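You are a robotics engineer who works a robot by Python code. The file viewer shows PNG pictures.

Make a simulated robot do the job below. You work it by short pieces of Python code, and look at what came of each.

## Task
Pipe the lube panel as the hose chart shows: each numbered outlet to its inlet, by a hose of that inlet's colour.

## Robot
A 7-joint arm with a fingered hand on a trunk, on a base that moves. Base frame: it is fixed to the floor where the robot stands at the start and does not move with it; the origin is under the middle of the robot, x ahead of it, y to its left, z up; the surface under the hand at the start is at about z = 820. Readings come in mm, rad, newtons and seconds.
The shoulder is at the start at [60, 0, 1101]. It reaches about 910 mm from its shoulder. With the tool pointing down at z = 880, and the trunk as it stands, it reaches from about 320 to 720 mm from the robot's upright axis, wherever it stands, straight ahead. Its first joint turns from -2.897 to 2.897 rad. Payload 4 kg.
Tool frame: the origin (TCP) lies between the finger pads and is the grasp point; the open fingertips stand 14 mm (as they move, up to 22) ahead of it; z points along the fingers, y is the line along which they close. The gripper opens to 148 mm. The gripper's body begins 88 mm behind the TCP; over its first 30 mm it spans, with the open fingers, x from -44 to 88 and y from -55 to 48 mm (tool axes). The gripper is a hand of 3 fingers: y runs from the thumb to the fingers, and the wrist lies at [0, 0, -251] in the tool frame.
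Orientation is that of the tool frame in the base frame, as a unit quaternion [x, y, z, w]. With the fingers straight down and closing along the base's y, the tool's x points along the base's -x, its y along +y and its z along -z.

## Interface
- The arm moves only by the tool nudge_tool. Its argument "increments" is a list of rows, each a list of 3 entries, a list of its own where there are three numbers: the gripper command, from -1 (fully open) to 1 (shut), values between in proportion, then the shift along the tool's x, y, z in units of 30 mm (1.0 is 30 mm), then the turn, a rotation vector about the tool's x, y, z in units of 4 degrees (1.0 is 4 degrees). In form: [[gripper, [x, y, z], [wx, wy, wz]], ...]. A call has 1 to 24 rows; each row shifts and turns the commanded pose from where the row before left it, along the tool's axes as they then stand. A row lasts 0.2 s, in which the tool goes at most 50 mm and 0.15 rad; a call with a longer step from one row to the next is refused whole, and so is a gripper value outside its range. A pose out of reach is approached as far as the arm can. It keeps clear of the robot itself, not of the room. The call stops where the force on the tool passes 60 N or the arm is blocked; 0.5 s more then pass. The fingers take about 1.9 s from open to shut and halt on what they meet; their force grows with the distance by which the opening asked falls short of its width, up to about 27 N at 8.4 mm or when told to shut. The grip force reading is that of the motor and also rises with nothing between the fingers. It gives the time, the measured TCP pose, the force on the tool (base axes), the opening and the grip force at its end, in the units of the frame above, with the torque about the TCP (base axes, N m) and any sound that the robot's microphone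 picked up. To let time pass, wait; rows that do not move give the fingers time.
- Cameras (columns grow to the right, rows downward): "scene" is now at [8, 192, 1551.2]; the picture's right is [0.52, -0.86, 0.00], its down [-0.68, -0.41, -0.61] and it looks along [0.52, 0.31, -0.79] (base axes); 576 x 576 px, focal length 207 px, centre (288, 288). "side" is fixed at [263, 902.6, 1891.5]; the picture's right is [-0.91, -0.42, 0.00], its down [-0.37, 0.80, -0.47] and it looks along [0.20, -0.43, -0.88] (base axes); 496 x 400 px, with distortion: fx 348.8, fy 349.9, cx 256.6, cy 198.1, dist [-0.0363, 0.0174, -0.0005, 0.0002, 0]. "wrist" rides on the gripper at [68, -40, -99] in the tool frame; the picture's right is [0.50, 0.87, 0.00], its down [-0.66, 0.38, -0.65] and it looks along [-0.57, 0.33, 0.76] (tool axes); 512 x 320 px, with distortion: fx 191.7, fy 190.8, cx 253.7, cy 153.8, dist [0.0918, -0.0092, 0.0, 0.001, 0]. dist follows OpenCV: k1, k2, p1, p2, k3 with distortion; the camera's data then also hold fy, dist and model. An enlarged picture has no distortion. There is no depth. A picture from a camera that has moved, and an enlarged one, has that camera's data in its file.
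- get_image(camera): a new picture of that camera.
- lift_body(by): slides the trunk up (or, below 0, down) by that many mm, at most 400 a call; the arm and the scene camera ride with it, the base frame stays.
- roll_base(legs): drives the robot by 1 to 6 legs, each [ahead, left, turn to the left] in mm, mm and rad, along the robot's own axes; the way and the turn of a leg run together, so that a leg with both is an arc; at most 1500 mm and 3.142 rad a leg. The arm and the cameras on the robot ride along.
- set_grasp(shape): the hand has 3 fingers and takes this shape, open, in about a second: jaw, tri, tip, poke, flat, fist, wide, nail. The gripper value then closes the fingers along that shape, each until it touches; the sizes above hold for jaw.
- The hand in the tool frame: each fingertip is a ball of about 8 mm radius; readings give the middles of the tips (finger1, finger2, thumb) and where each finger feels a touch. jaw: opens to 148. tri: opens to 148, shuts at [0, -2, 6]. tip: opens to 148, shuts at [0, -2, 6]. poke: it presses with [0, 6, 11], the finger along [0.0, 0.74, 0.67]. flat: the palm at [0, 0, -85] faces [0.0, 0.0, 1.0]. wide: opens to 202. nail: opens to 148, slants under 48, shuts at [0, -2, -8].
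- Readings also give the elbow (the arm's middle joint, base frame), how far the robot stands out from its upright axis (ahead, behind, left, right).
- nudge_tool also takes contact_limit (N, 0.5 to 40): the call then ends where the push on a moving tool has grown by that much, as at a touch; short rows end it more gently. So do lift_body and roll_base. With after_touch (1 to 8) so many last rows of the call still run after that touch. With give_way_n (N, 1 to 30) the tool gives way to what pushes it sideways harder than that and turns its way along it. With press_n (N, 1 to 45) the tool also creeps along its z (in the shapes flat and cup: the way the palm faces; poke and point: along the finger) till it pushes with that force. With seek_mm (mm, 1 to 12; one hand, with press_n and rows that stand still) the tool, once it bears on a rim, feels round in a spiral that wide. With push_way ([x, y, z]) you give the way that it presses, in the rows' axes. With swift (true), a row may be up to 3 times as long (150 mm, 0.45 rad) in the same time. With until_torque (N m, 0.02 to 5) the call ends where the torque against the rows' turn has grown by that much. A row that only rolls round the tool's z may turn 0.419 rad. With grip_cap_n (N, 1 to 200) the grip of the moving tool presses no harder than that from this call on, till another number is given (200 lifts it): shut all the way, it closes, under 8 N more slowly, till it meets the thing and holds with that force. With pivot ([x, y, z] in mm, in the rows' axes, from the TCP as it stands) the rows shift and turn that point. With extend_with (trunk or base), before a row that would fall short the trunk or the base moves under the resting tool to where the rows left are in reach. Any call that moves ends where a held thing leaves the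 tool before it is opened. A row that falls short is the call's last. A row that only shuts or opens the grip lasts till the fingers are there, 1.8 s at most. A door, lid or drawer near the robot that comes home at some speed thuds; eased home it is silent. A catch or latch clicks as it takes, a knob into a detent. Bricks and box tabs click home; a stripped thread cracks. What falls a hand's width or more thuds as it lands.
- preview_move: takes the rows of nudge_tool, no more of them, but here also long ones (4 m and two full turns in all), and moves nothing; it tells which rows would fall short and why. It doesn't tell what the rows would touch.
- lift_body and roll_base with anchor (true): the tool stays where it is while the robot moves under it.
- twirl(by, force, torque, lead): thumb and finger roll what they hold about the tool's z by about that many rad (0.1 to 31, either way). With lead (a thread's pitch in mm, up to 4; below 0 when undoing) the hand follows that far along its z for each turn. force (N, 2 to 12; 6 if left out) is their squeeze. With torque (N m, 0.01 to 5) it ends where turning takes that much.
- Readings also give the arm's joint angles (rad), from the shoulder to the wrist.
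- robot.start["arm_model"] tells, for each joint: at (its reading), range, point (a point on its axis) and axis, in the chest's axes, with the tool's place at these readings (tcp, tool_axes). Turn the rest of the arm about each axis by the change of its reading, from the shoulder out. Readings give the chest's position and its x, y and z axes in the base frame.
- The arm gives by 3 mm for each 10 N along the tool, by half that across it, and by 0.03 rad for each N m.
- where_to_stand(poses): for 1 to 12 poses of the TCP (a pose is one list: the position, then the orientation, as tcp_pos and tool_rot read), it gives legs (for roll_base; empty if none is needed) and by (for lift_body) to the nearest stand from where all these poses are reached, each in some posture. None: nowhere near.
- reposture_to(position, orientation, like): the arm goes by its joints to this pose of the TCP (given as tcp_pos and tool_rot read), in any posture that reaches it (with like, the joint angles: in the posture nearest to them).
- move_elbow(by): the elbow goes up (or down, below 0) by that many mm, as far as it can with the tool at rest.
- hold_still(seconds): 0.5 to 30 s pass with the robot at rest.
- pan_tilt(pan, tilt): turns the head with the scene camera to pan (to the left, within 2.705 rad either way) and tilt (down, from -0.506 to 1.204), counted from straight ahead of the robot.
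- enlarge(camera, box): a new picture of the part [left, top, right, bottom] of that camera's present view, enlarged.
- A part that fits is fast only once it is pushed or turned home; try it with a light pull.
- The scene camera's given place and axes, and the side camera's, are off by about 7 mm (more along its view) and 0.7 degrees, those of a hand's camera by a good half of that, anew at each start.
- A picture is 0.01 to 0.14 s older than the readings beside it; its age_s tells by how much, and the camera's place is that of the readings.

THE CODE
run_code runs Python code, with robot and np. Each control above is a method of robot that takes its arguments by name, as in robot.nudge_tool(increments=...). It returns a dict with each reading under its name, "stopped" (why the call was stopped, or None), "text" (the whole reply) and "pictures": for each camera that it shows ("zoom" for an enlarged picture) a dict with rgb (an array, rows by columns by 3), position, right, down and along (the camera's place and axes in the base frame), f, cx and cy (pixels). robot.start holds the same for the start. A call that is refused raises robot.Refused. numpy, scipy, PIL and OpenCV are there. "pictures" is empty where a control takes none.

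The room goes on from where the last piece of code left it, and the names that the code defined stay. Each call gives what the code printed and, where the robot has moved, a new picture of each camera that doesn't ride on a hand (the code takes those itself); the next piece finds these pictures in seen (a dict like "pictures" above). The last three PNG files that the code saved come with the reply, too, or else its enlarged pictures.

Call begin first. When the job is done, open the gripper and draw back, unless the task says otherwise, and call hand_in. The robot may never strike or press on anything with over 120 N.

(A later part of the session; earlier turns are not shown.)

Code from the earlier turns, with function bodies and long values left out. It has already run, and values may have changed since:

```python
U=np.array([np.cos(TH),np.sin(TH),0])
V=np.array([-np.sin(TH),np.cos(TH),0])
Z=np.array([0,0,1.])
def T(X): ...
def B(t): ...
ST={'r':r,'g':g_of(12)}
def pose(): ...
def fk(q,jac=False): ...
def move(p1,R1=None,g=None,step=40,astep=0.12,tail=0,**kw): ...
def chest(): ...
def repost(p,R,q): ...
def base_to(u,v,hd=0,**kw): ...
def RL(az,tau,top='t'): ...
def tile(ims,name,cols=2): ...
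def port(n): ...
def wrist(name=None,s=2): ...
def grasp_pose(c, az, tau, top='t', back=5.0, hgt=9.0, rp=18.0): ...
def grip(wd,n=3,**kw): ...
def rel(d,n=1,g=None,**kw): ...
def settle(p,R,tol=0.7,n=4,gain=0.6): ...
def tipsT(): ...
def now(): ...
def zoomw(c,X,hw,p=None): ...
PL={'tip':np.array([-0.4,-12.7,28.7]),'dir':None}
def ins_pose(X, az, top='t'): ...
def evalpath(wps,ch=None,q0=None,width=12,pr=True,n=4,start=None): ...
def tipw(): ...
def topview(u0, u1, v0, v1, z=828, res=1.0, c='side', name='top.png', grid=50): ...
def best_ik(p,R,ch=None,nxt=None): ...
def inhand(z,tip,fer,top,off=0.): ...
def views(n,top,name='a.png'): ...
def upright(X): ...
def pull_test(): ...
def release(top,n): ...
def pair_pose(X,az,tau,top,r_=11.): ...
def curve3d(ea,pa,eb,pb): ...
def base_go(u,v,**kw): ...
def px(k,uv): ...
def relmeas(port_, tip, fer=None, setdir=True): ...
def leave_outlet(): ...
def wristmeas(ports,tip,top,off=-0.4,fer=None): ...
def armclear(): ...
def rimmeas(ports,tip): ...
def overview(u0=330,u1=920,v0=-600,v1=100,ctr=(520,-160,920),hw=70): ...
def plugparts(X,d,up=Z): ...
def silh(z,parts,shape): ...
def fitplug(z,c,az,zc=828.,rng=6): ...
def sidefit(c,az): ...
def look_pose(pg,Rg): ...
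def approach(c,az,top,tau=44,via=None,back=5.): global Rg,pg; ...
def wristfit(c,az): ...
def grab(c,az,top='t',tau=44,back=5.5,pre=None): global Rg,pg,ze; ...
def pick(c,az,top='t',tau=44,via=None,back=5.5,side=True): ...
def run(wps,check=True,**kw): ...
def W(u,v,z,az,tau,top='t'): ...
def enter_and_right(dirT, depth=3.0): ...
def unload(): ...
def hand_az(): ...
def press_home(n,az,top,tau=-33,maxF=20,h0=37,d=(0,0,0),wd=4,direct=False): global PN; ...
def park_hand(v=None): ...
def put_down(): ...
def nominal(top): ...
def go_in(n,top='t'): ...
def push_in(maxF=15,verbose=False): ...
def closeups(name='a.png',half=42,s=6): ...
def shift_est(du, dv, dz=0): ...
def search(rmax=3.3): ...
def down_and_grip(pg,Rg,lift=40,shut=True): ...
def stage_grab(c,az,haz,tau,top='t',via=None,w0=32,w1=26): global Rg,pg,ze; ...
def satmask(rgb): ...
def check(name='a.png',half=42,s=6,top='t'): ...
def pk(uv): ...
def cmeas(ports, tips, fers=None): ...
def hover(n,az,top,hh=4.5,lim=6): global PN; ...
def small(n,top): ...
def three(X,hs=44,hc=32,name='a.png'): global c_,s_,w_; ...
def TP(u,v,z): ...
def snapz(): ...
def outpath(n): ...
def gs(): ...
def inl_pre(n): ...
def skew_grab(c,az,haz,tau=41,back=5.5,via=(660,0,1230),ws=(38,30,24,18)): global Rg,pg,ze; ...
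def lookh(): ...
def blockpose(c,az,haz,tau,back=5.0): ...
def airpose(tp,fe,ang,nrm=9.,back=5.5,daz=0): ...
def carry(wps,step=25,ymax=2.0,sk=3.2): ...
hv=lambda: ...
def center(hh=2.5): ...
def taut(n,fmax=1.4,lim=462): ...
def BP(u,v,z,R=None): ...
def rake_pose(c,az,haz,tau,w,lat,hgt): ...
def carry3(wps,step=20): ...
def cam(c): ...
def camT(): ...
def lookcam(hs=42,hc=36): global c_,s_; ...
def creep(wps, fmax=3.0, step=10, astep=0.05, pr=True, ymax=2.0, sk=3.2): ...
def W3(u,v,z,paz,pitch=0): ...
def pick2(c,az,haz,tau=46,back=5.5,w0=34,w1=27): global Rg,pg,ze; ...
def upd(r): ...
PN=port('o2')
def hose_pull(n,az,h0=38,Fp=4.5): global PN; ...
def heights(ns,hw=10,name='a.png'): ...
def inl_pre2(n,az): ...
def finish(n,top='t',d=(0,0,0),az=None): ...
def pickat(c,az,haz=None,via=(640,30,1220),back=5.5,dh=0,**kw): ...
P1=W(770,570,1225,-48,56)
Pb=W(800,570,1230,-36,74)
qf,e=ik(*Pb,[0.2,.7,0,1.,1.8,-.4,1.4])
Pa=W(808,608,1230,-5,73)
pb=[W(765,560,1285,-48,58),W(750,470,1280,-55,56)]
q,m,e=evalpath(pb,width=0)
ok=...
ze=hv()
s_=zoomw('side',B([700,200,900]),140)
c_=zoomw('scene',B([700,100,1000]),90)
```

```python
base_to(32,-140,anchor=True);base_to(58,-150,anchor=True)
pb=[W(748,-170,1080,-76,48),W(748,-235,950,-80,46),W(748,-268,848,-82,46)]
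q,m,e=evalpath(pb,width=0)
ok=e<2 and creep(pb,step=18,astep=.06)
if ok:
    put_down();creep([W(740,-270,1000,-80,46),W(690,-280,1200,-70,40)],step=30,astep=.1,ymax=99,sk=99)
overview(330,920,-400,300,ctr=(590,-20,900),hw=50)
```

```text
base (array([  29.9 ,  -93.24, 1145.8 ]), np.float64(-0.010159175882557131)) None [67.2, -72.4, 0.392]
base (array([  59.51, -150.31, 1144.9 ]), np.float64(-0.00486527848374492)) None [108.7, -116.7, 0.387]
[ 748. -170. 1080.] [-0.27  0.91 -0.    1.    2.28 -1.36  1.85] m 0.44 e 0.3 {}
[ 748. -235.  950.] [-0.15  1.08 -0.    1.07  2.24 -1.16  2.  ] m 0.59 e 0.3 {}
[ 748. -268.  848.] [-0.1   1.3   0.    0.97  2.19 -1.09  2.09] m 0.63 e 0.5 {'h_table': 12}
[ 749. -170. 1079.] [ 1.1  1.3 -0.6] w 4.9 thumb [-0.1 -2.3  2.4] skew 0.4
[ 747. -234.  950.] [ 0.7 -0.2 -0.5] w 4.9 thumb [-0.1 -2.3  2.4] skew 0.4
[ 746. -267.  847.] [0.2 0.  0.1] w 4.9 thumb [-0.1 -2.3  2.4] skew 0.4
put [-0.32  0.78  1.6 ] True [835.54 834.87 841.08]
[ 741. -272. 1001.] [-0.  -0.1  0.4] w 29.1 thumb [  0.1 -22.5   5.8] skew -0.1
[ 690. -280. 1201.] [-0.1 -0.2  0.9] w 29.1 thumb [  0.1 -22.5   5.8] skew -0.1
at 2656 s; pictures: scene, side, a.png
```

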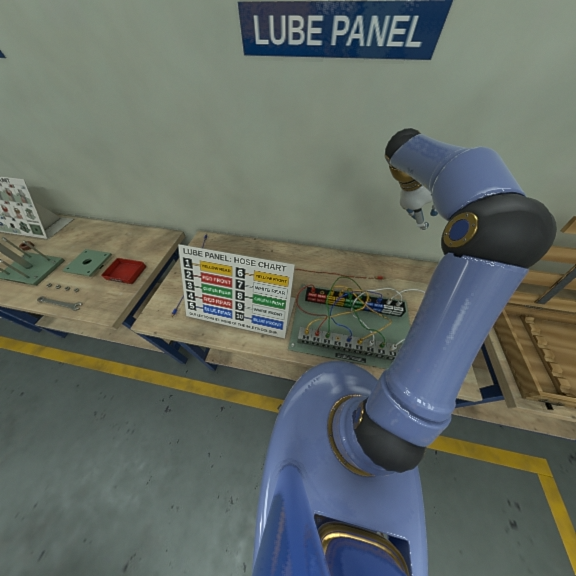

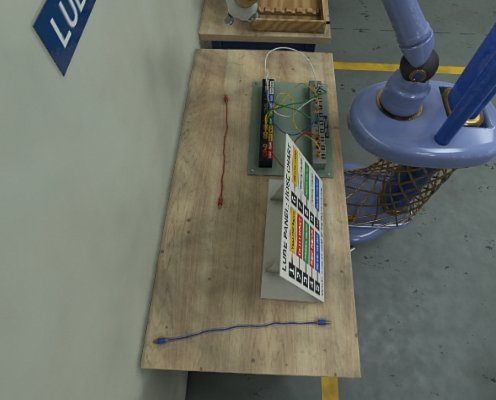

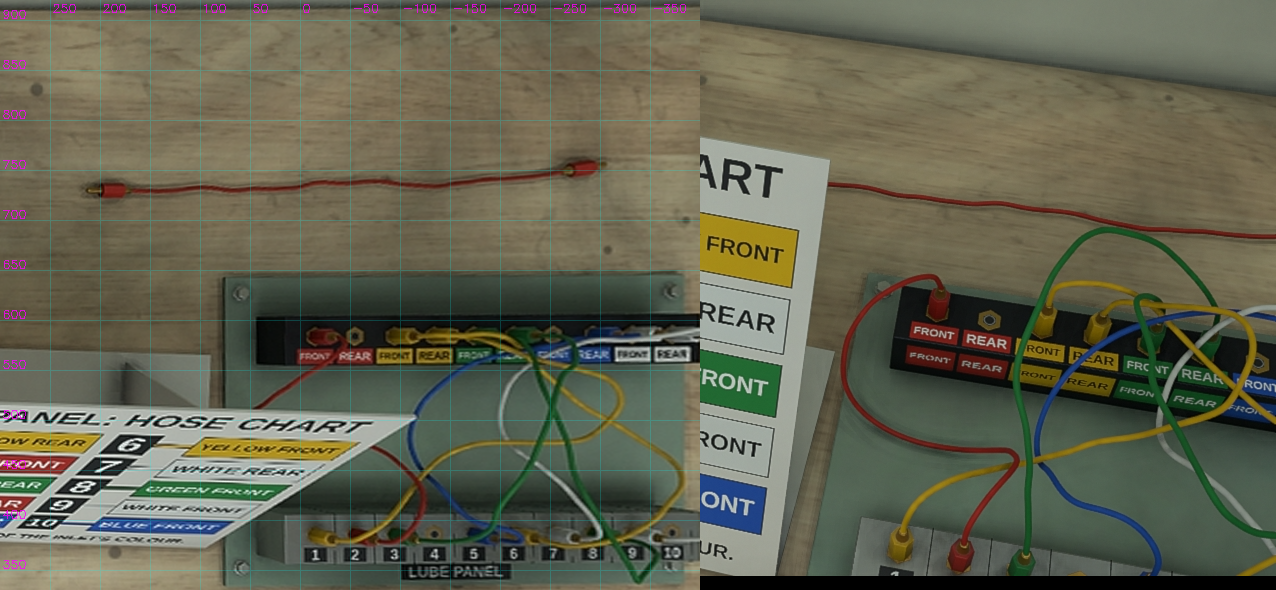

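```python
creep([W(590,-300,1300,-78,46)],step=30,astep=.1,ymax=99,sk=99)
c,az=sidefit([752,-280],-82);haz=-79
pg,Rg=grasp_pose(c,haz,46,'t',back=5.5,hgt=8.5);ph=B([590,-300,1300]);qg=best_ik(ph,Rg);print(qg)
q0=np.array(ST['r']['joint angles']);c_,A_=chest()
pts=np.array([T(c_+A_@fk(q0+(qg-q0)*s)[0]) for s in np.linspace(0,1,9)]);print(pts.round())
if pts[:,0].max()<800 and pts[:,2].min()>1200:
    grip(40,1,grip_cap_n=15);r=repost(ph,Rg,qg);print(r['joint angles'],r['stopped'])
    q,m,e=evalpath([W(740,-280,1150,haz,46),(pg+Z*130,Rg),(pg,Rg)],width=27)
    if e<2.5:
        creep([W(740,-280,1150,haz,46),(pg+Z*130,Rg)],step=30,astep=.1,ymax=99,sk=99);pick2(c,az,haz,back=5.5,w0=32,w1=25)
```

```text
[ 593. -301. 1301.] [-0.1 -0.3  0.1] w 29.1 thumb [  0.1 -22.5   5.8] skew -0.1
side fit [ 751.29 -279.02] -80.3 q 0.72
[-0.1   0.23 -0.04  1.42 -0.8   1.41 -1.61]
[[ 592. -300. 1301.]
 [ 687. -317. 1384.]
 [ 759. -270. 1461.]
 [ 799. -183. 1491.]
 [ 806. -103. 1456.]
 [ 782.  -73. 1376.]
 [ 734. -112. 1296.]
 [ 668. -203. 1264.]
 [ 590. -300. 1300.]]
at 2658 s; pictures: scene, side, 3731_zoom.png
```

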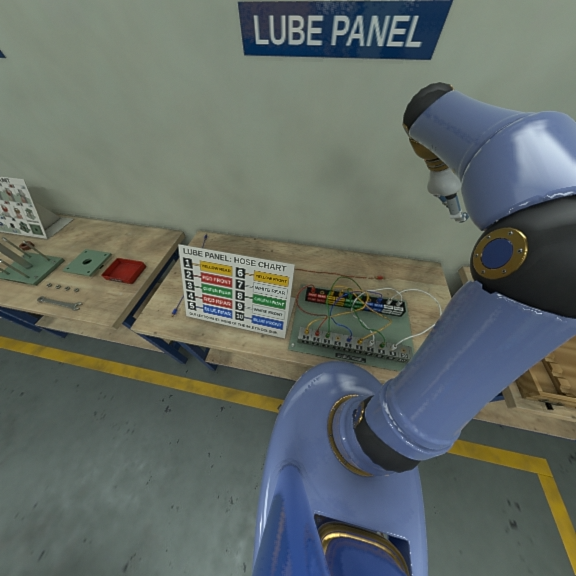

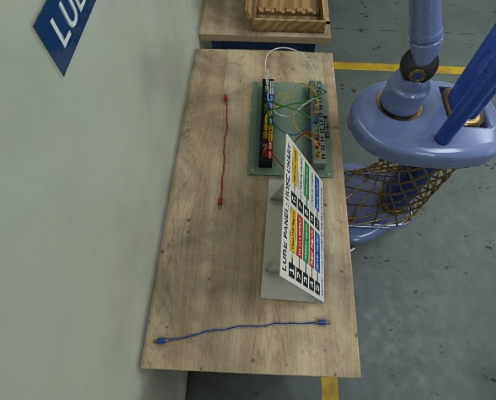

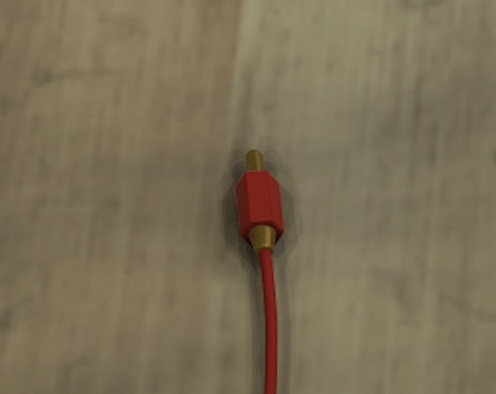

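```python
def hops(qg,n=4):
    q0=np.array(ST['r']['joint angles'])
    for s in np.linspace(0,1,n+1)[1:]:
        c_,A_=chest();q=q0+(qg-q0)*s;pp,RR=fk(q)[:2];r=repost(c_+A_@pp,A_@RR,q);print(T(pose()[0]).round(),r['joint angles'],r['stopped'])
        if r['stopped']: raise RuntimeError
grip(40,1,grip_cap_n=15);hops(qg)
q,m,e=evalpath([W(740,-280,1150,haz,46),(pg+Z*130,Rg),(pg,Rg)],width=27)
if e<2.5 and ST['r']['joint angles'][5]>0:
    creep([W(740,-280,1150,haz,46),(pg+Z*130,Rg)],step=30,astep=.1,ymax=99,sk=99);pick2(c,az,haz,back=5.5,w0=32,w1=25)
```

```text
[ 759. -271. 1462.] [0.195, 0.244, 0.326, 1.421, 1.484, -0.757, 0.778] None
[ 806. -102. 1455.] [0.099, 0.236, 0.201, 1.424, 0.744, -0.028, -0.042] None
[ 734. -113. 1296.] [0.037, 0.23, 0.12, 1.433, -0.051, 0.688, -0.805] None
[ 589. -301. 1302.] [-0.093, 0.227, -0.04, 1.422, -0.796, 1.415, -1.614] None
[ 740. -280. 1150.] [-0.08  0.79 -0.    1.   -0.82  1.34 -1.49] m 0.63 e 0.2 {}
[ 751. -276.  970.] [-0.09  1.03 -0.    1.11 -0.92  1.12 -1.2 ] m 0.73 e 0.3 {}
[ 751. -276.  840.] [-0.09  1.29 -0.    1.01 -0.99  1.02 -1.05] m 0.77 e 0.4 {'h_table': -1}
[ 739. -281. 1152.] [ 0.1 -0.6 -0.6] w 39.5 thumb [ -0.5 -28.7   6.4] skew 0.0
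[ 753. -276.  970.] [ 0.5 -0.6  0.6] w 39.5 thumb [ -0.5 -28.7   6.4] skew 0.0
[ 751. -276.  880.] [-0.09  1.2  -0.    1.06 -0.97  1.04 -1.09] m 0.86 e 0.4 {}
[ 751. -276.  840.] [-0.09  1.29 -0.    1.01 -0.99  1.02 -1.05] m 0.77 e 0.4 {'h_table': 0}
wrist fit [ 749.53 -277.24] -80.4 q 0.80 shift [-1.76  1.78]
(array([-0.2,  0.1, -0. ]), np.float64(0.5))
down [-0.19  1.63 -1.24] [-0.08 -0.18  1.6 ] tips z [827.35 828.39 849.54]
held w 5.6 thumb [ 0.4 -2.1  3. ] skew 1.8 15.2 None
at 2691 s; pictures: scene, side, a.png
```

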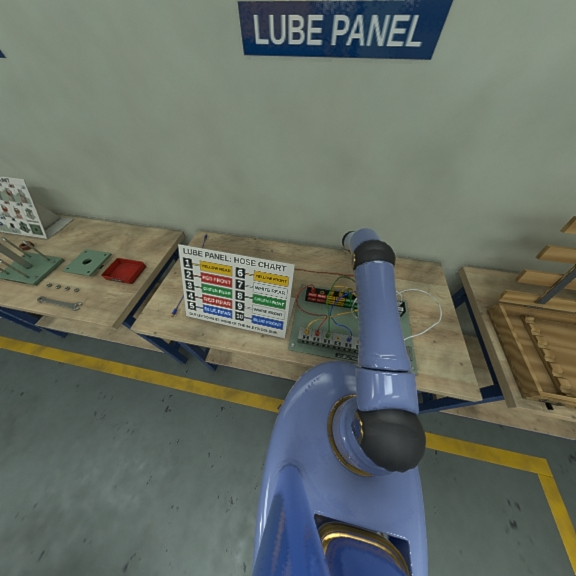

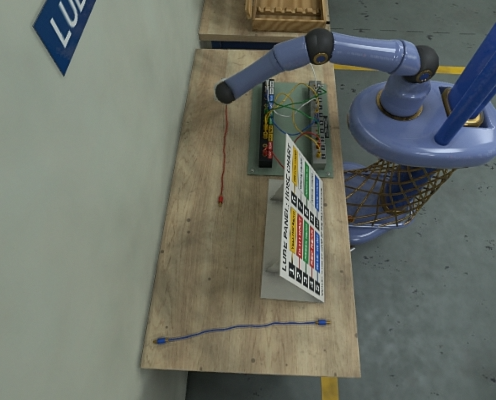

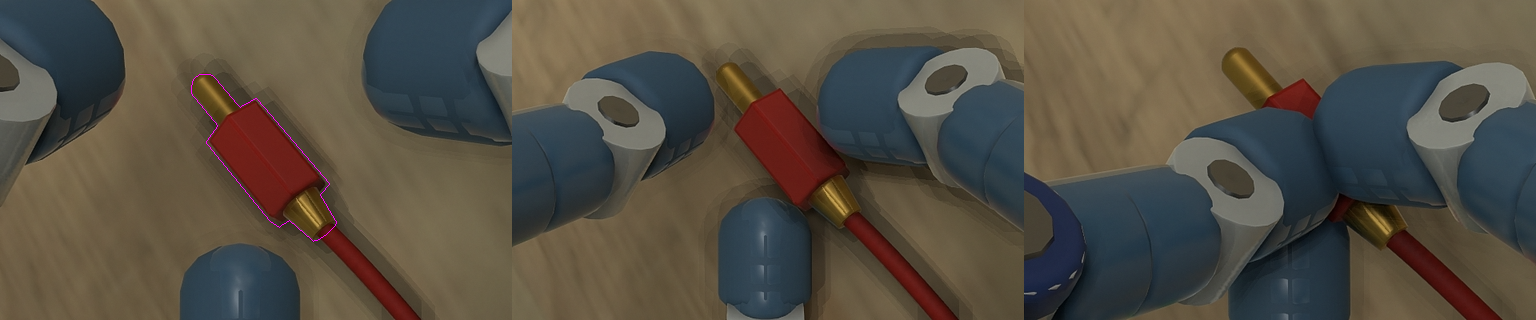

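```python
PL['tip'],PL['dir']=inhand(ze,(212,58),(372,240),'t',off=0.)
v=T(port('i2'))[1]
base_to(58,v-190,anchor=True)
pa=[W(745,-235,970,-84,38),W(728,-160,1060,-90,15),W(700,-100,1050,-80,-18),W(665,-75,975,-62,-38),W(642,v-38,935,-48,-45),inl_pre2('i2',-42)]
q,m,e=evalpath(pa+[ins_pose(port('i2')-Z*12,-42,'t')],width=0)
ok=e<2 and creep(pa,step=15,astep=.07)
ze=hv();s_=zoomw('side',B([640,40,900]),60);c_=zoomw('scene',B([620,0,920]),50);tile([ze,s_,c_],'b.png',3)
if ok: hover('i2',-42,'t');print(gs())
```

```text
tip [  0.   -12.83  30.45] len 43.1 angle 45.8
base (array([  57.4 , -210.27, 1145.2 ]), np.float64(-0.11020371630678173)) None [132.6, -170.6, 0.394]
[ 745. -235.  970.] [-0.21  1.09 -0.    0.91 -0.69  1.3  -1.22] m 0.71 e 0.4 {}
[ 728. -160. 1060.] [-0.19  0.95  0.    0.76 -0.26  1.48 -1.35] m 0.52 e 0.4 {}
[ 700. -100. 1050.] [-0.06  0.84  0.    1.    0.32  1.34 -1.77] m 0.58 e 0.3 {}
[665. -75. 975.] [-0.    1.06  0.    0.95  0.58  1.5  -2.21] m 0.51 e 0.3 {}
[642. -61. 935.] [-0.03  1.27 -0.    0.72  0.58  1.7  -2.36] m 0.30 e 0.7 {}
[606. -43. 920.] [-0.08  1.18 -0.    0.94  0.53  1.6  -2.47] m 0.33 e 0.6 {'h_plugs': 13}
[592. -31. 890.] [-0.11  1.2  -0.    1.01  0.55  1.52 -2.5 ] m 0.43 e 0.4 {'h_plugs': -1, 'h_iblock': 1}
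[ 744. -237.  971.] [ 0.1 -1.1  0. ] w 5.6 thumb [ 0.4 -2.1  3. ] skew 1.8
[ 727. -160. 1060.] [ 0.7 -0.2 -0.4] w 5.6 thumb [ 0.4 -2.1  3. ] skew 1.8
[ 701. -101. 1049.] [ 0.7  0.2 -0.6] w 5.5 thumb [ 0.4 -2.1  3. ] skew 1.8
[667. -76. 975.] [-0.3  0.6 -0.2] w 5.5 thumb [ 0.4 -2.1  3. ] skew 1.8
[641. -62. 936.] [-0.9 -0.2  0.9] w 5.5 thumb [ 0.4 -2.1  3. ] skew 1.8
[605. -42. 920.] [-0.3 -0.8 -0.4] w 5.5 thumb [ 0.4 -2.1  3. ] skew 1.8
t 2713.9 T [590.93 -31.76 907.  ] F(T) [0.13 0.05 0.1 ] w 5.5 ff 15.3 stop None q [0.194, 1.262, 0.658, 1.025, -0.024, 1.457, -2.194]
tip est [-1.23 -1.26  5.13] F [-0.14 -0.59 -0.1 ]
  tips [[11.0, 5.1, 5.0], [-11.1, 3.3, 5.3], [0.4, -2.1, 3.0]] touch [[6.4, 5.7, 11.1], [-6.0, 6.1, 10.1], None] []
w 5.5 thumb [ 0.4 -2.1  3. ] skew 1.8
at 2714 s; pictures: scene, side, b.png, a.png
```

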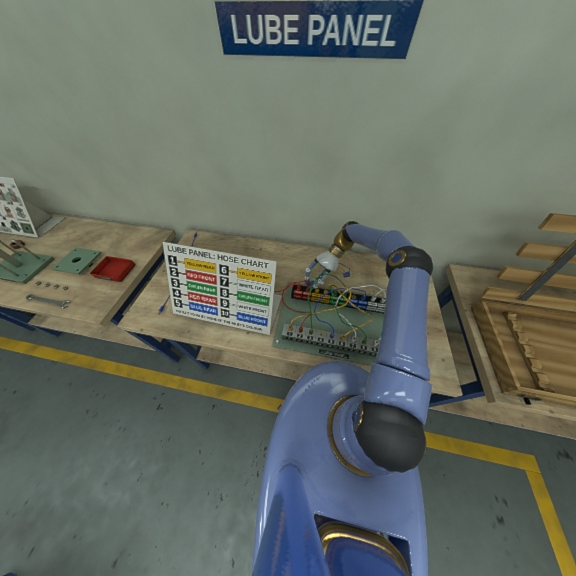

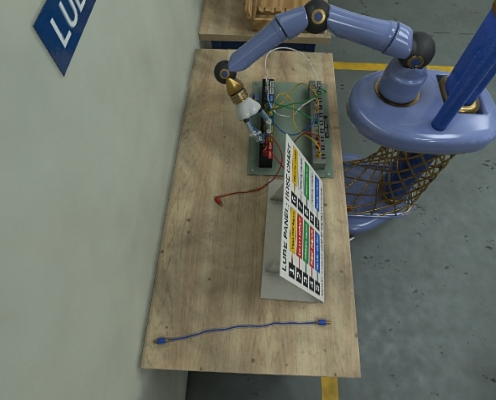

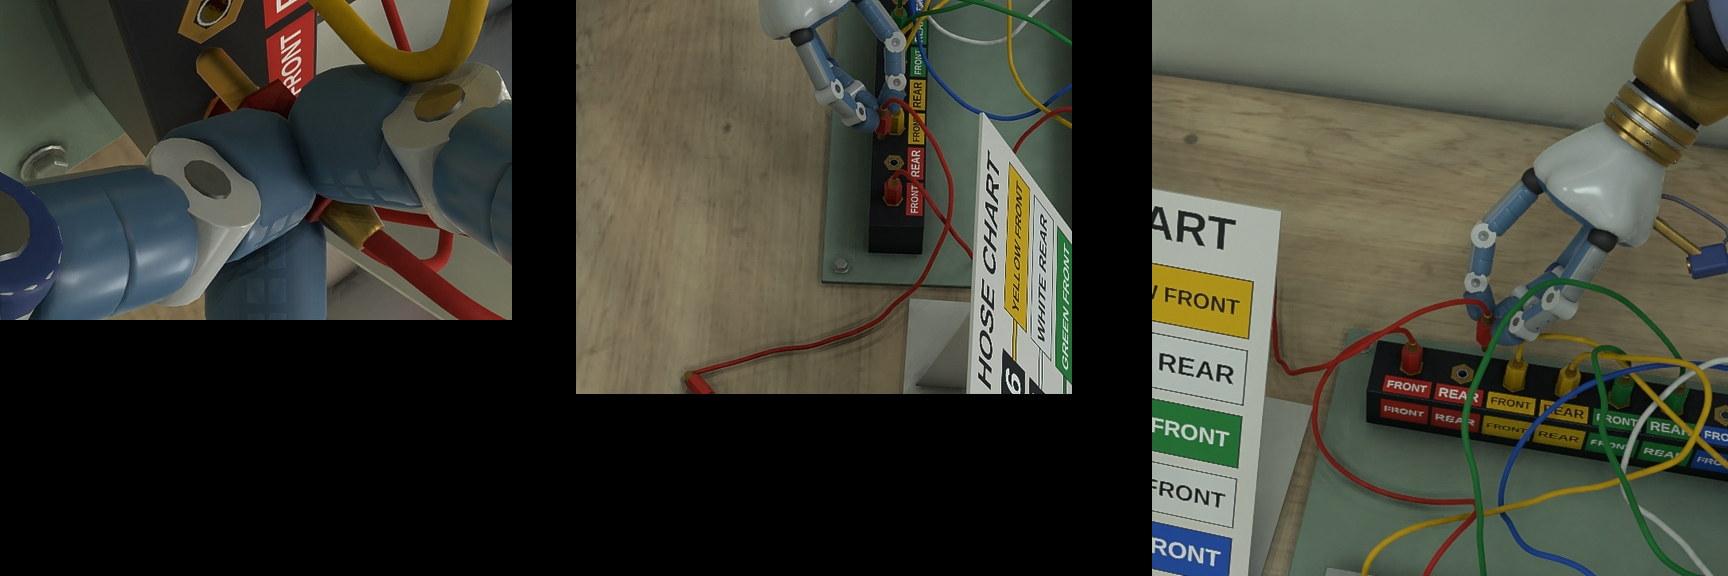

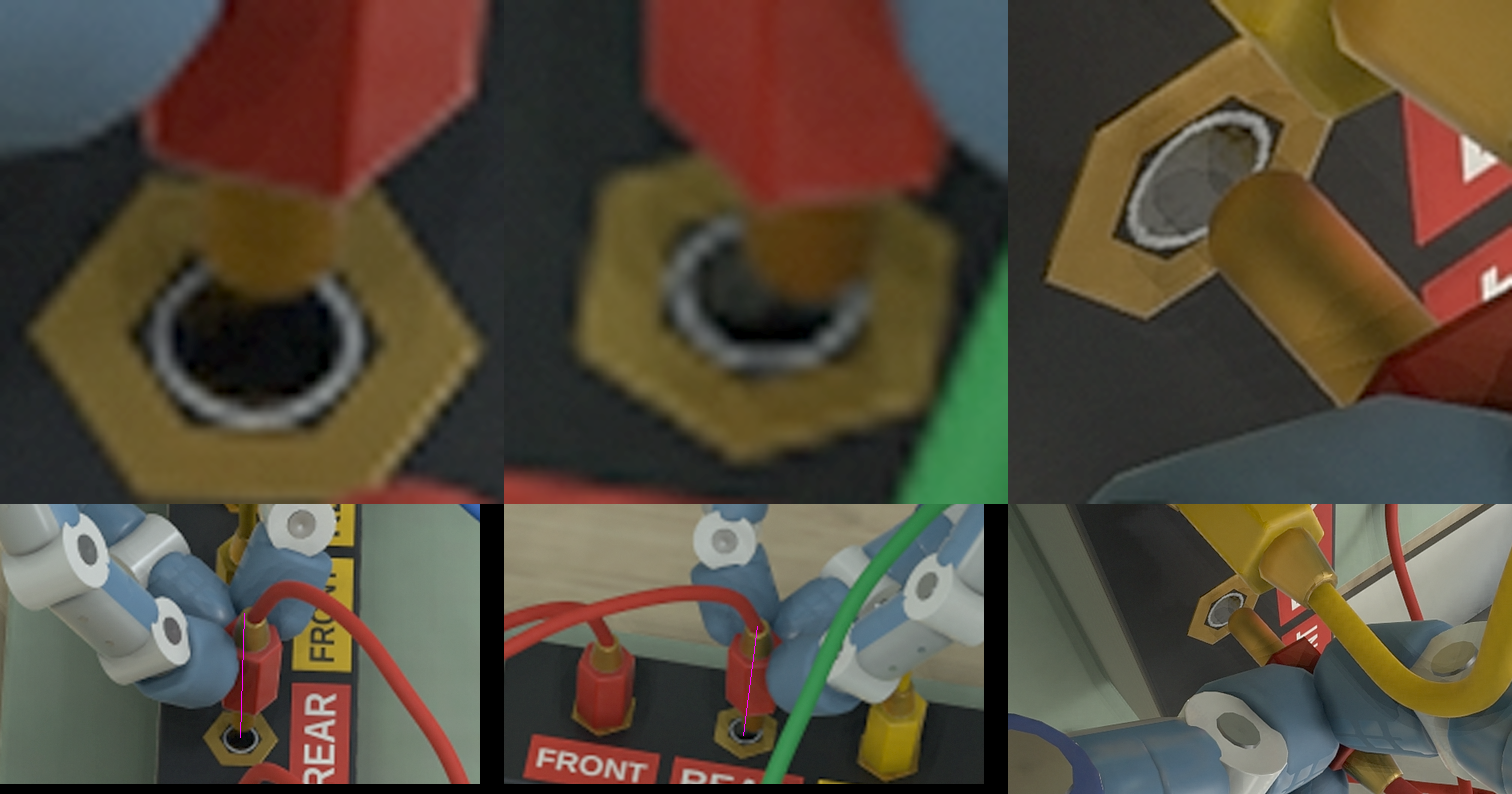

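```python
cmeas([(256,343),(768,295),(1198,181)],[(268,252),(808,258),(1256,218)],[(255,618),(758,626)])
center(2.0);check();print(gs())
```

```text
tip [-0.42 -1.44  4.22] [0.18, 0.11, 0.11] was [-1.23 -1.26  5.13]
fer [-2.13  0.72 48.6 ] [0.37, 0.37] len 44.5 dir [ 0.04 -0.05 -1.  ]
centre [-0.09  1.74  0.73] 9
tip est [-0.13  1.65  0.83] F [-1.22  0.18 -1.1 ]
  tips [[11.0, 5.1, 5.0], [-11.1, 3.3, 5.3], [0.4, -2.1, 3.0]] touch [[6.6, 6.0, 10.3], [-5.2, 5.7, 10.1], None] []
w 5.5 thumb [ 0.4 -2.1  3. ] skew 1.8
at 2721 s; pictures: scene, side, a.png
```

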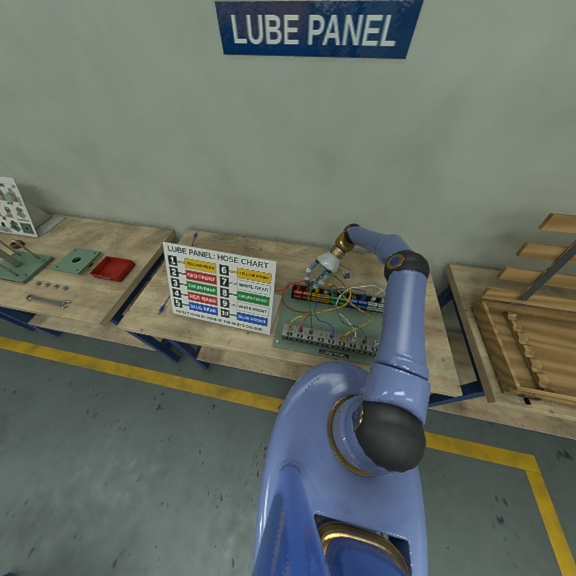

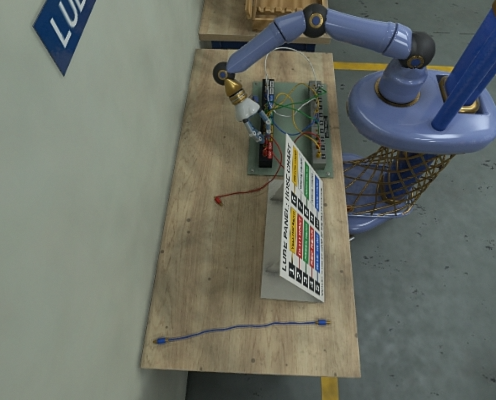

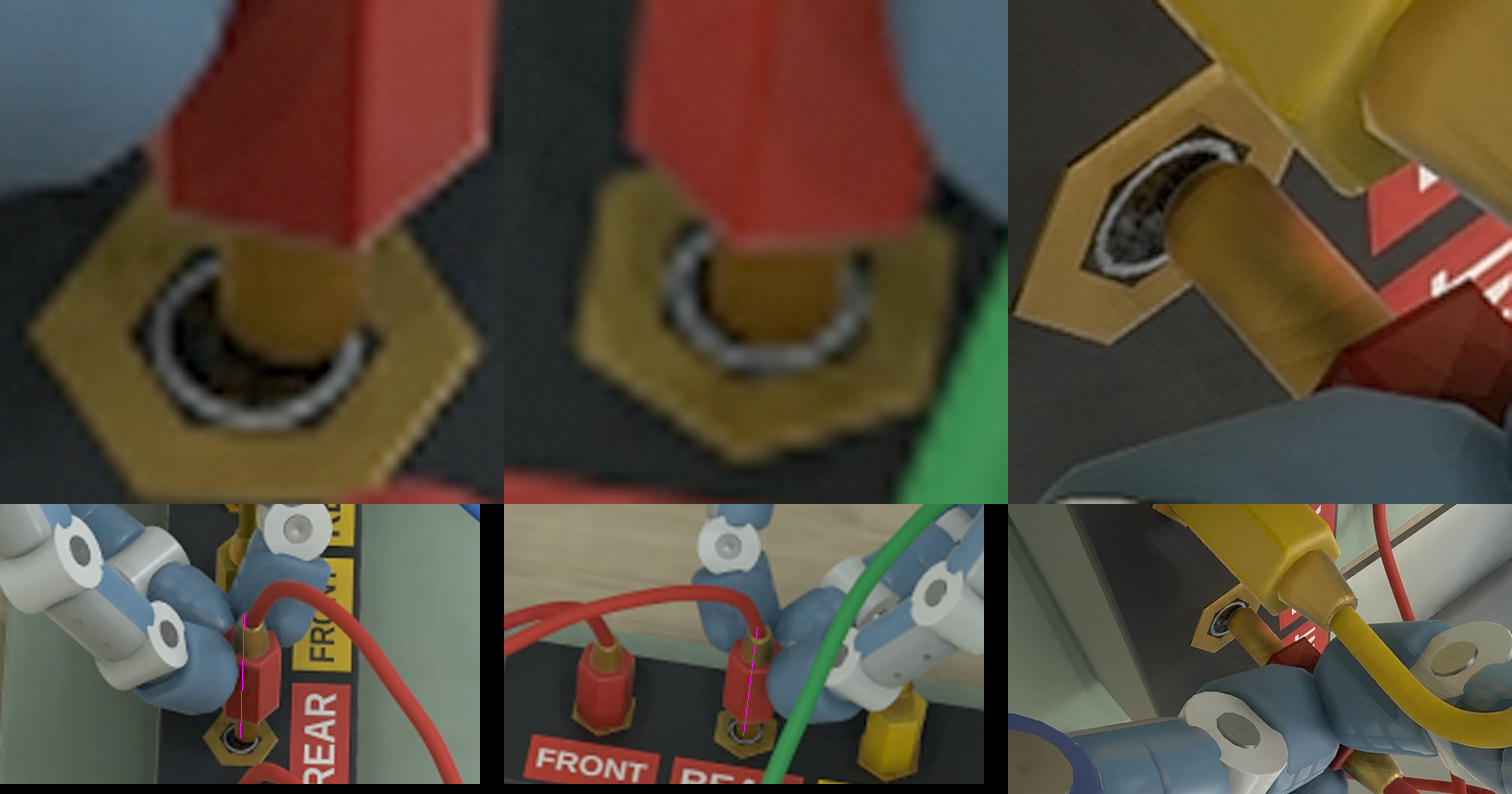

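```python
cmeas([(256,343),(768,295),(1168,208)],[(293,315),(776,303),(1213,209)])
center(1.5)
e_=T(tipw()-PN)
if np.linalg.norm(e_[:2])<.9: finish('i2','t',az=-42)
else: check()
```

```text
tip [-1.38 -0.36  1.58] [0.06, 0.02, 0.06] was [-0.13  1.65  0.83]
centre [-1.07  0.5   1.07] 9
tip est [-0.88  0.42  1.17] F [ 0.64  0.49 -0.3 ]
  tips [[11.0, 5.1, 5.0], [-11.1, 3.3, 5.3], [0.4, -2.1, 3.0]] touch [[5.7, 6.2, 9.6], [-6.3, 5.8, 9.8], None] []
at 2728 s; pictures: scene, side, a.png
```

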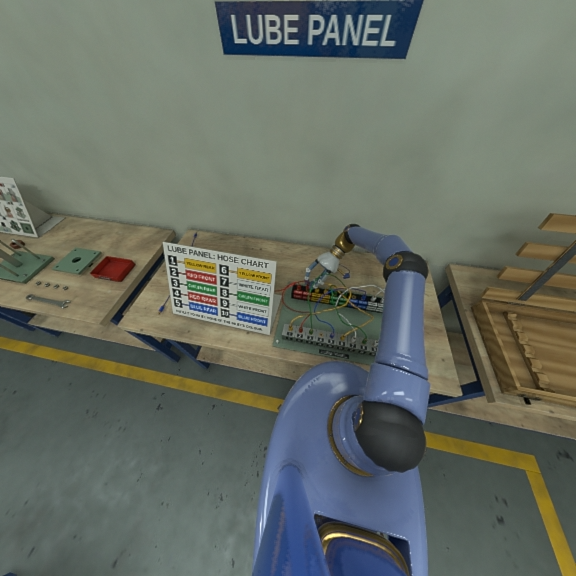

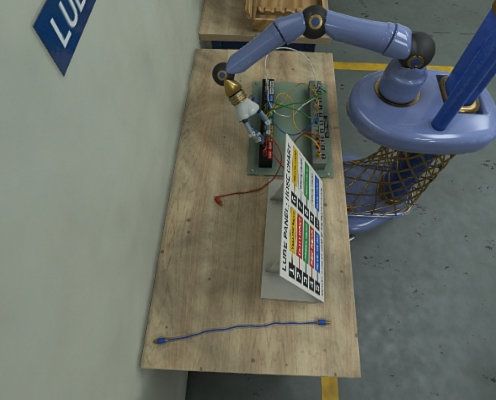

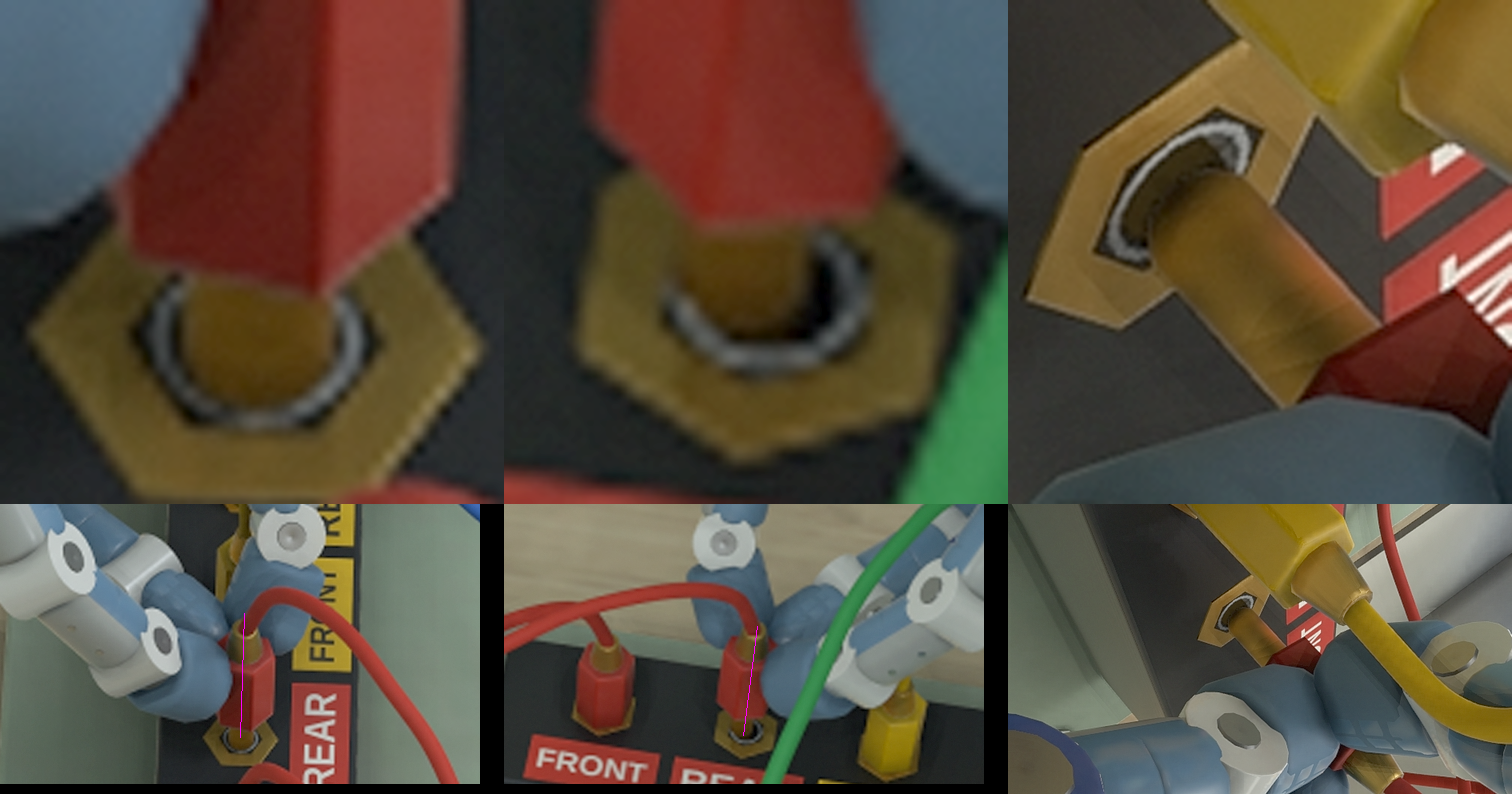

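```python
cmeas([(256,343),(768,295),(1180,189)],[(257,358),(742,286),(1197,212)])
finish('i2','t',az=-42)
```

```text
tip [-0.12  1.24  0.78] [0.17, 0.04, 0.14] was [-0.88  0.42  1.17]
  [heard snap at 2738.8]
heard snap at [  0.74   0.07 -19.34] [-0.4 -0.7 10.4]
snap -0.6:-0.7 -1.2:0.2 -1.4:0.4 -1.6:2.1 -2.1:1.8 -3.6:3.8 -6.0:2.5 -6.6:2.5 -6.8:3.3 -6.8:5.2 -9.5:8.2 -10.6:11.0 -11.3:11.1 -12.4:11.3 -14.4:12.1 -15.8:12.6 -16.9:9.9 -19.3:10.4 [  0.74   0.07 -19.34] [-0.4 -0.7 10.4]
pull [-1.41  0.26 -3.8 ] rose 2.9 True None
released i2 [-0.24  0.21 -0.4 ] None
i2 snap ['o7', 'i10', 'i9', 'o9', 'i4', 'o1', 'i3', 'o6', 'i8', 'o5', 'i1', 'i5', 'o8', 'o2', 'i6', 'o3', 'i2'] {'plugs': 99}
at 2743 s; pictures: scene, side, a.png
```

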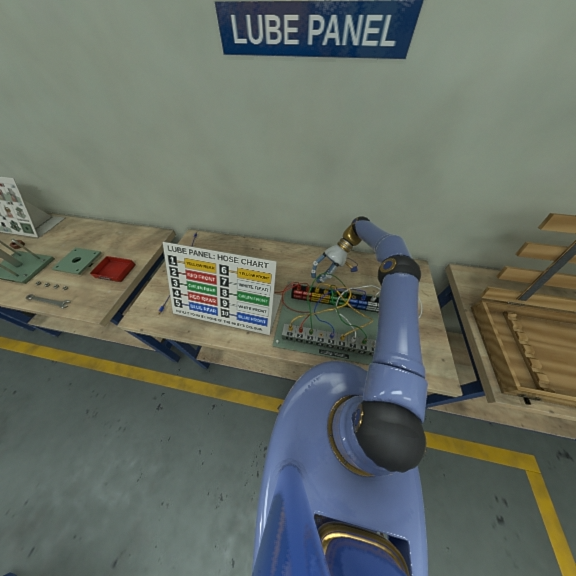

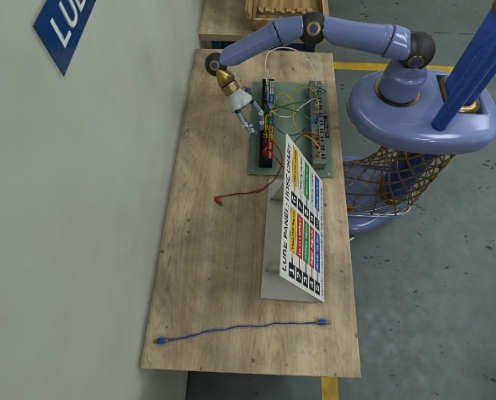

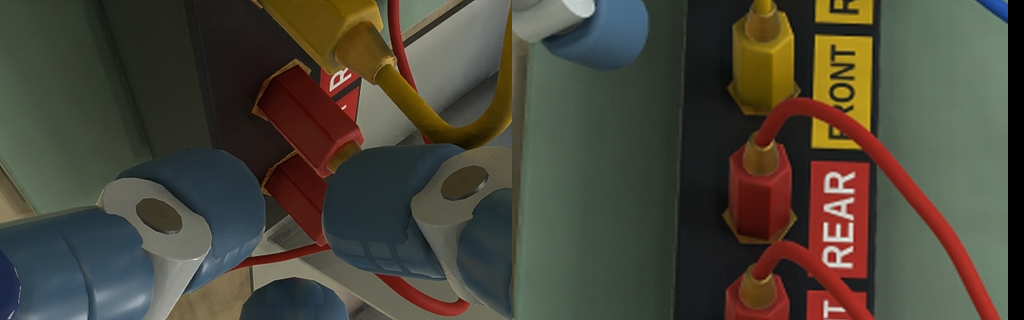

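```python
creep([W(665,v-40,1000,-55,-15),W(660,v-70,1190,-80,5),W(480,-330,1250,-110,0)],step=30,astep=.12,ymax=99,sk=99)
im,_=topview(480,860,-100,300,res=.6,name=None);e2=zoomw('side',B([735,180,828]),22);tile([im,e2],'a.png')
```

```text
[ 665.  -63. 1001.] [-0.  -0.3  0.2] w 13.8 thumb [  0.4 -15.    5.8] skew 0.5
[ 663.  -92. 1192.] [ 0.4 -0.2  0.5] w 13.8 thumb [  0.4 -15.    5.8] skew 0.5
[ 481. -332. 1251.] [-0.9 -0.6  0.3] w 13.8 thumb [  0.4 -15.    5.8] skew 0.5
at 2754 s; pictures: scene, side, a.png
```

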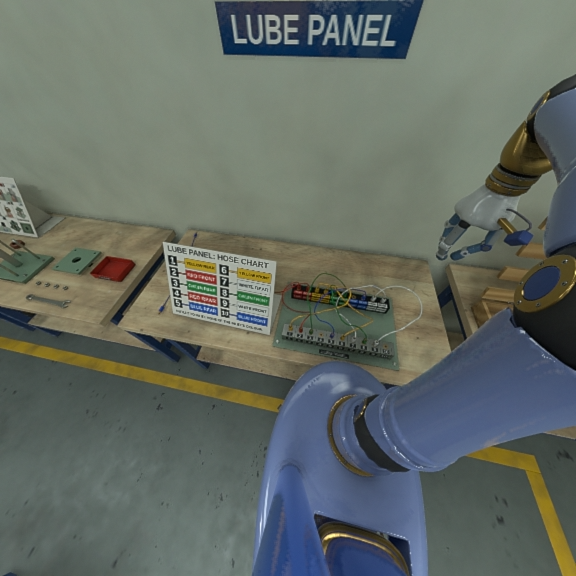

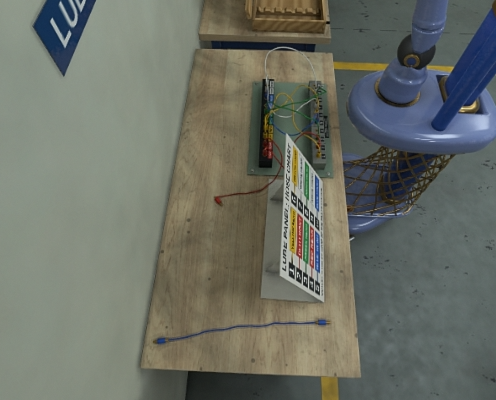

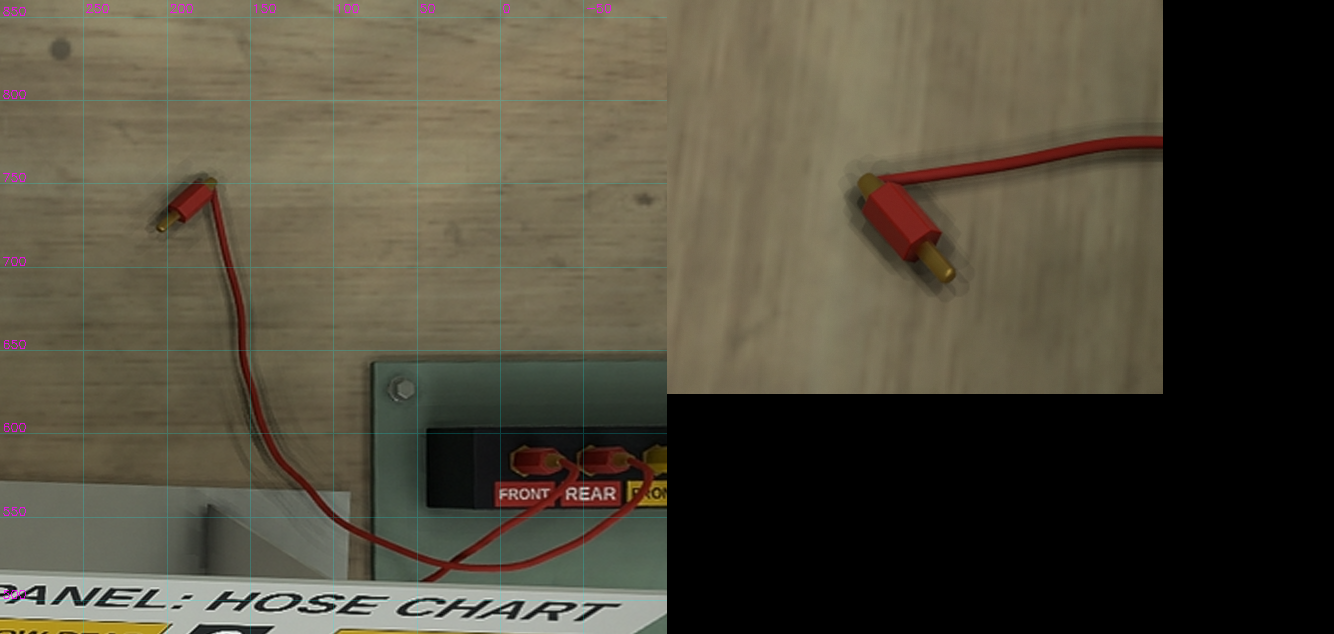

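```python
c,az=sidefit([739,186],135);J=c-19*np.array([np.cos(np.radians(az)),np.sin(np.radians(az))]);print(J)
base_to(58,-185);grip(70,2);now()
Rg=RL(68,40);f2=np.array(ST['r']['fingertips'][1]);print(ST['r']['fingertips'])
def fpose(rho,ang,z=830.5): return B([J[0]+rho*np.cos(np.radians(ang)),J[1]+rho*np.sin(np.radians(ang)),z])-Rg@f2,Rg
ph=B([640,30,1220]);qg=best_ik(ph,Rg);print(qg)
path=[fpose(42,161,960),fpose(42,161,850),fpose(42,161),fpose(36,140),fpose(30,118),fpose(28,98)]
q,m,e=evalpath(path,None,qg,70,start=(ph,Rg))
if e<2.5:
    repost(ph,Rg,qg);creep(path[:2],step=25,ymax=99,sk=99);settle(*path[1],tol=.8)
    print(tipsT());w_=wrist();e2=zoomw('side',B([735,180,828]),22);tile([w_,e2],'a.png')
```

```text
side fit [738.73 186.41] 130.9 q 0.82
[751.17 172.06]
base (array([  58.38, -186.22, 1143.4 ]), np.float64(0.04405943484826766)) None [127.8, -147.1, 0.394]
[[37.0, 20.6, 6.3], [-36.8, 21.3, 6.6], [-0.1, -43.0, 6.1]]
[-0.14  0.33  0.01  1.47  0.69  1.06  1.84]
[750. 183. 979.] [-0.37  1.03 -0.    1.01  0.77  0.74  1.83] m 0.98 e 0.3 {}
[750. 183. 869.] [-0.37  1.23 -0.    0.98  0.92  0.63  1.64] m 0.83 e 0.4 {}
[750. 183. 849.] [-0.37  1.27 -0.    0.95  0.94  0.62  1.62] m 0.79 e 0.4 {'h_table': 2}
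[762. 193. 849.] [-0.37  1.33 -0.    0.82  0.86  0.66  1.72] m 0.73 e 0.5 {'h_table': 2}
[776. 196. 849.] [-0.37  1.4   0.    0.66  0.79  0.72  1.81] m 0.63 e 0.8 {'h_table': 2}
[786. 197. 849.] [-0.37  1.48  0.    0.51  0.73  0.78  1.89] m 0.47 e 1.3 {'h_table': 2}
[752. 181. 979.] [-0.3  0.2  1.1] w 69.3 thumb [ -0.1 -43.    6.1] skew -0.7
[751. 183. 870.] [ 0.1  0.1 -0.1] w 69.3 thumb [ -0.1 -43.    6.1] skew -0.7
[[779.5  158.89 850.78]
 [710.92 186.17 850.31]
 [763.3  217.63 892.12]]
at 2770 s; pictures: scene, side, a.png
```

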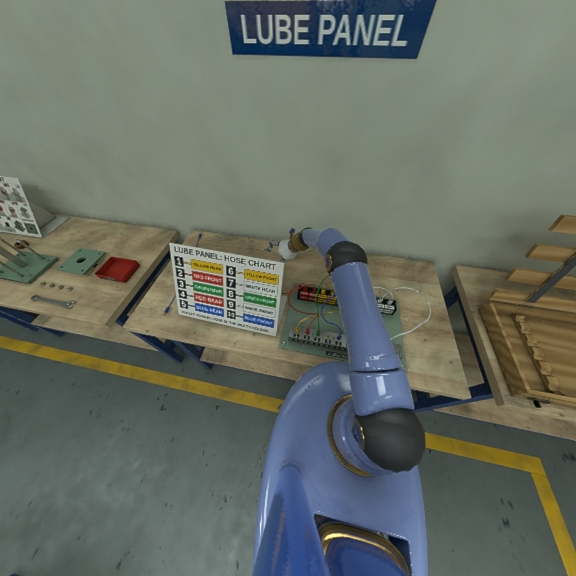

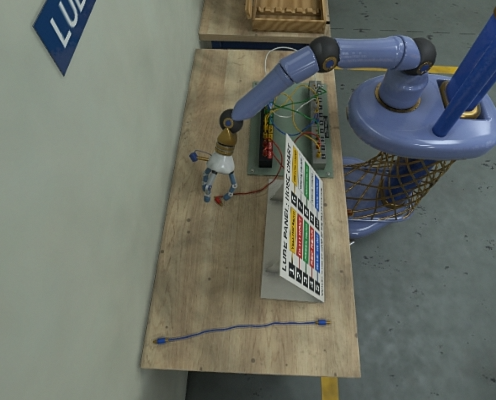

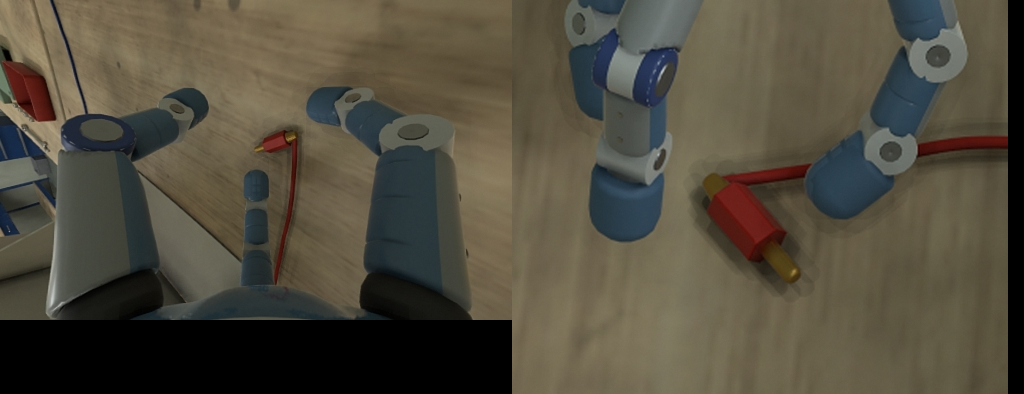

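```python
r=move(*fpose(42,161,833),step=6,contact_limit=2.5);print(settle(*fpose(42,161,831),tol=.7),tipsT()[:,2],T(ST['r']['ft_force']))
ok=creep([fpose(38,145,831),fpose(32,128,831),fpose(29,112,831),fpose(28,98,831)],step=4,fmax=3.5,ymax=99,sk=99)
rel(-U*6+V*2,1);rel(Z*50,3);now()
w_=wrist();e2=zoomw('side',B([750,180,828]),22);tile([w_,e2],'a.png')
```

```text
(array([-0.2, -0.1,  0.2]), np.float64(0.3)) [831.87 831.17 872.79] [ 0.12 -1.02 -0.5 ]
[758. 192. 850.] [0.2 0.2 0.3] w 69.3 thumb [ -0.1 -43.    6.1] skew -0.7
[771. 194. 850.] [-0.3 -0.2  0.2] w 69.3 thumb [ -0.1 -43.    6.1] skew -0.7
[780. 196. 850.] [0.7 0.7 0.1] w 69.3 thumb [ -0.1 -43.    6.1] skew -0.7
[785. 197. 848.] [ 0.3 -0.5  0.1] w 69.3 thumb [ -0.1 -43.    6.1] skew -0.7
at 2781 s; pictures: scene, side, a.png
```

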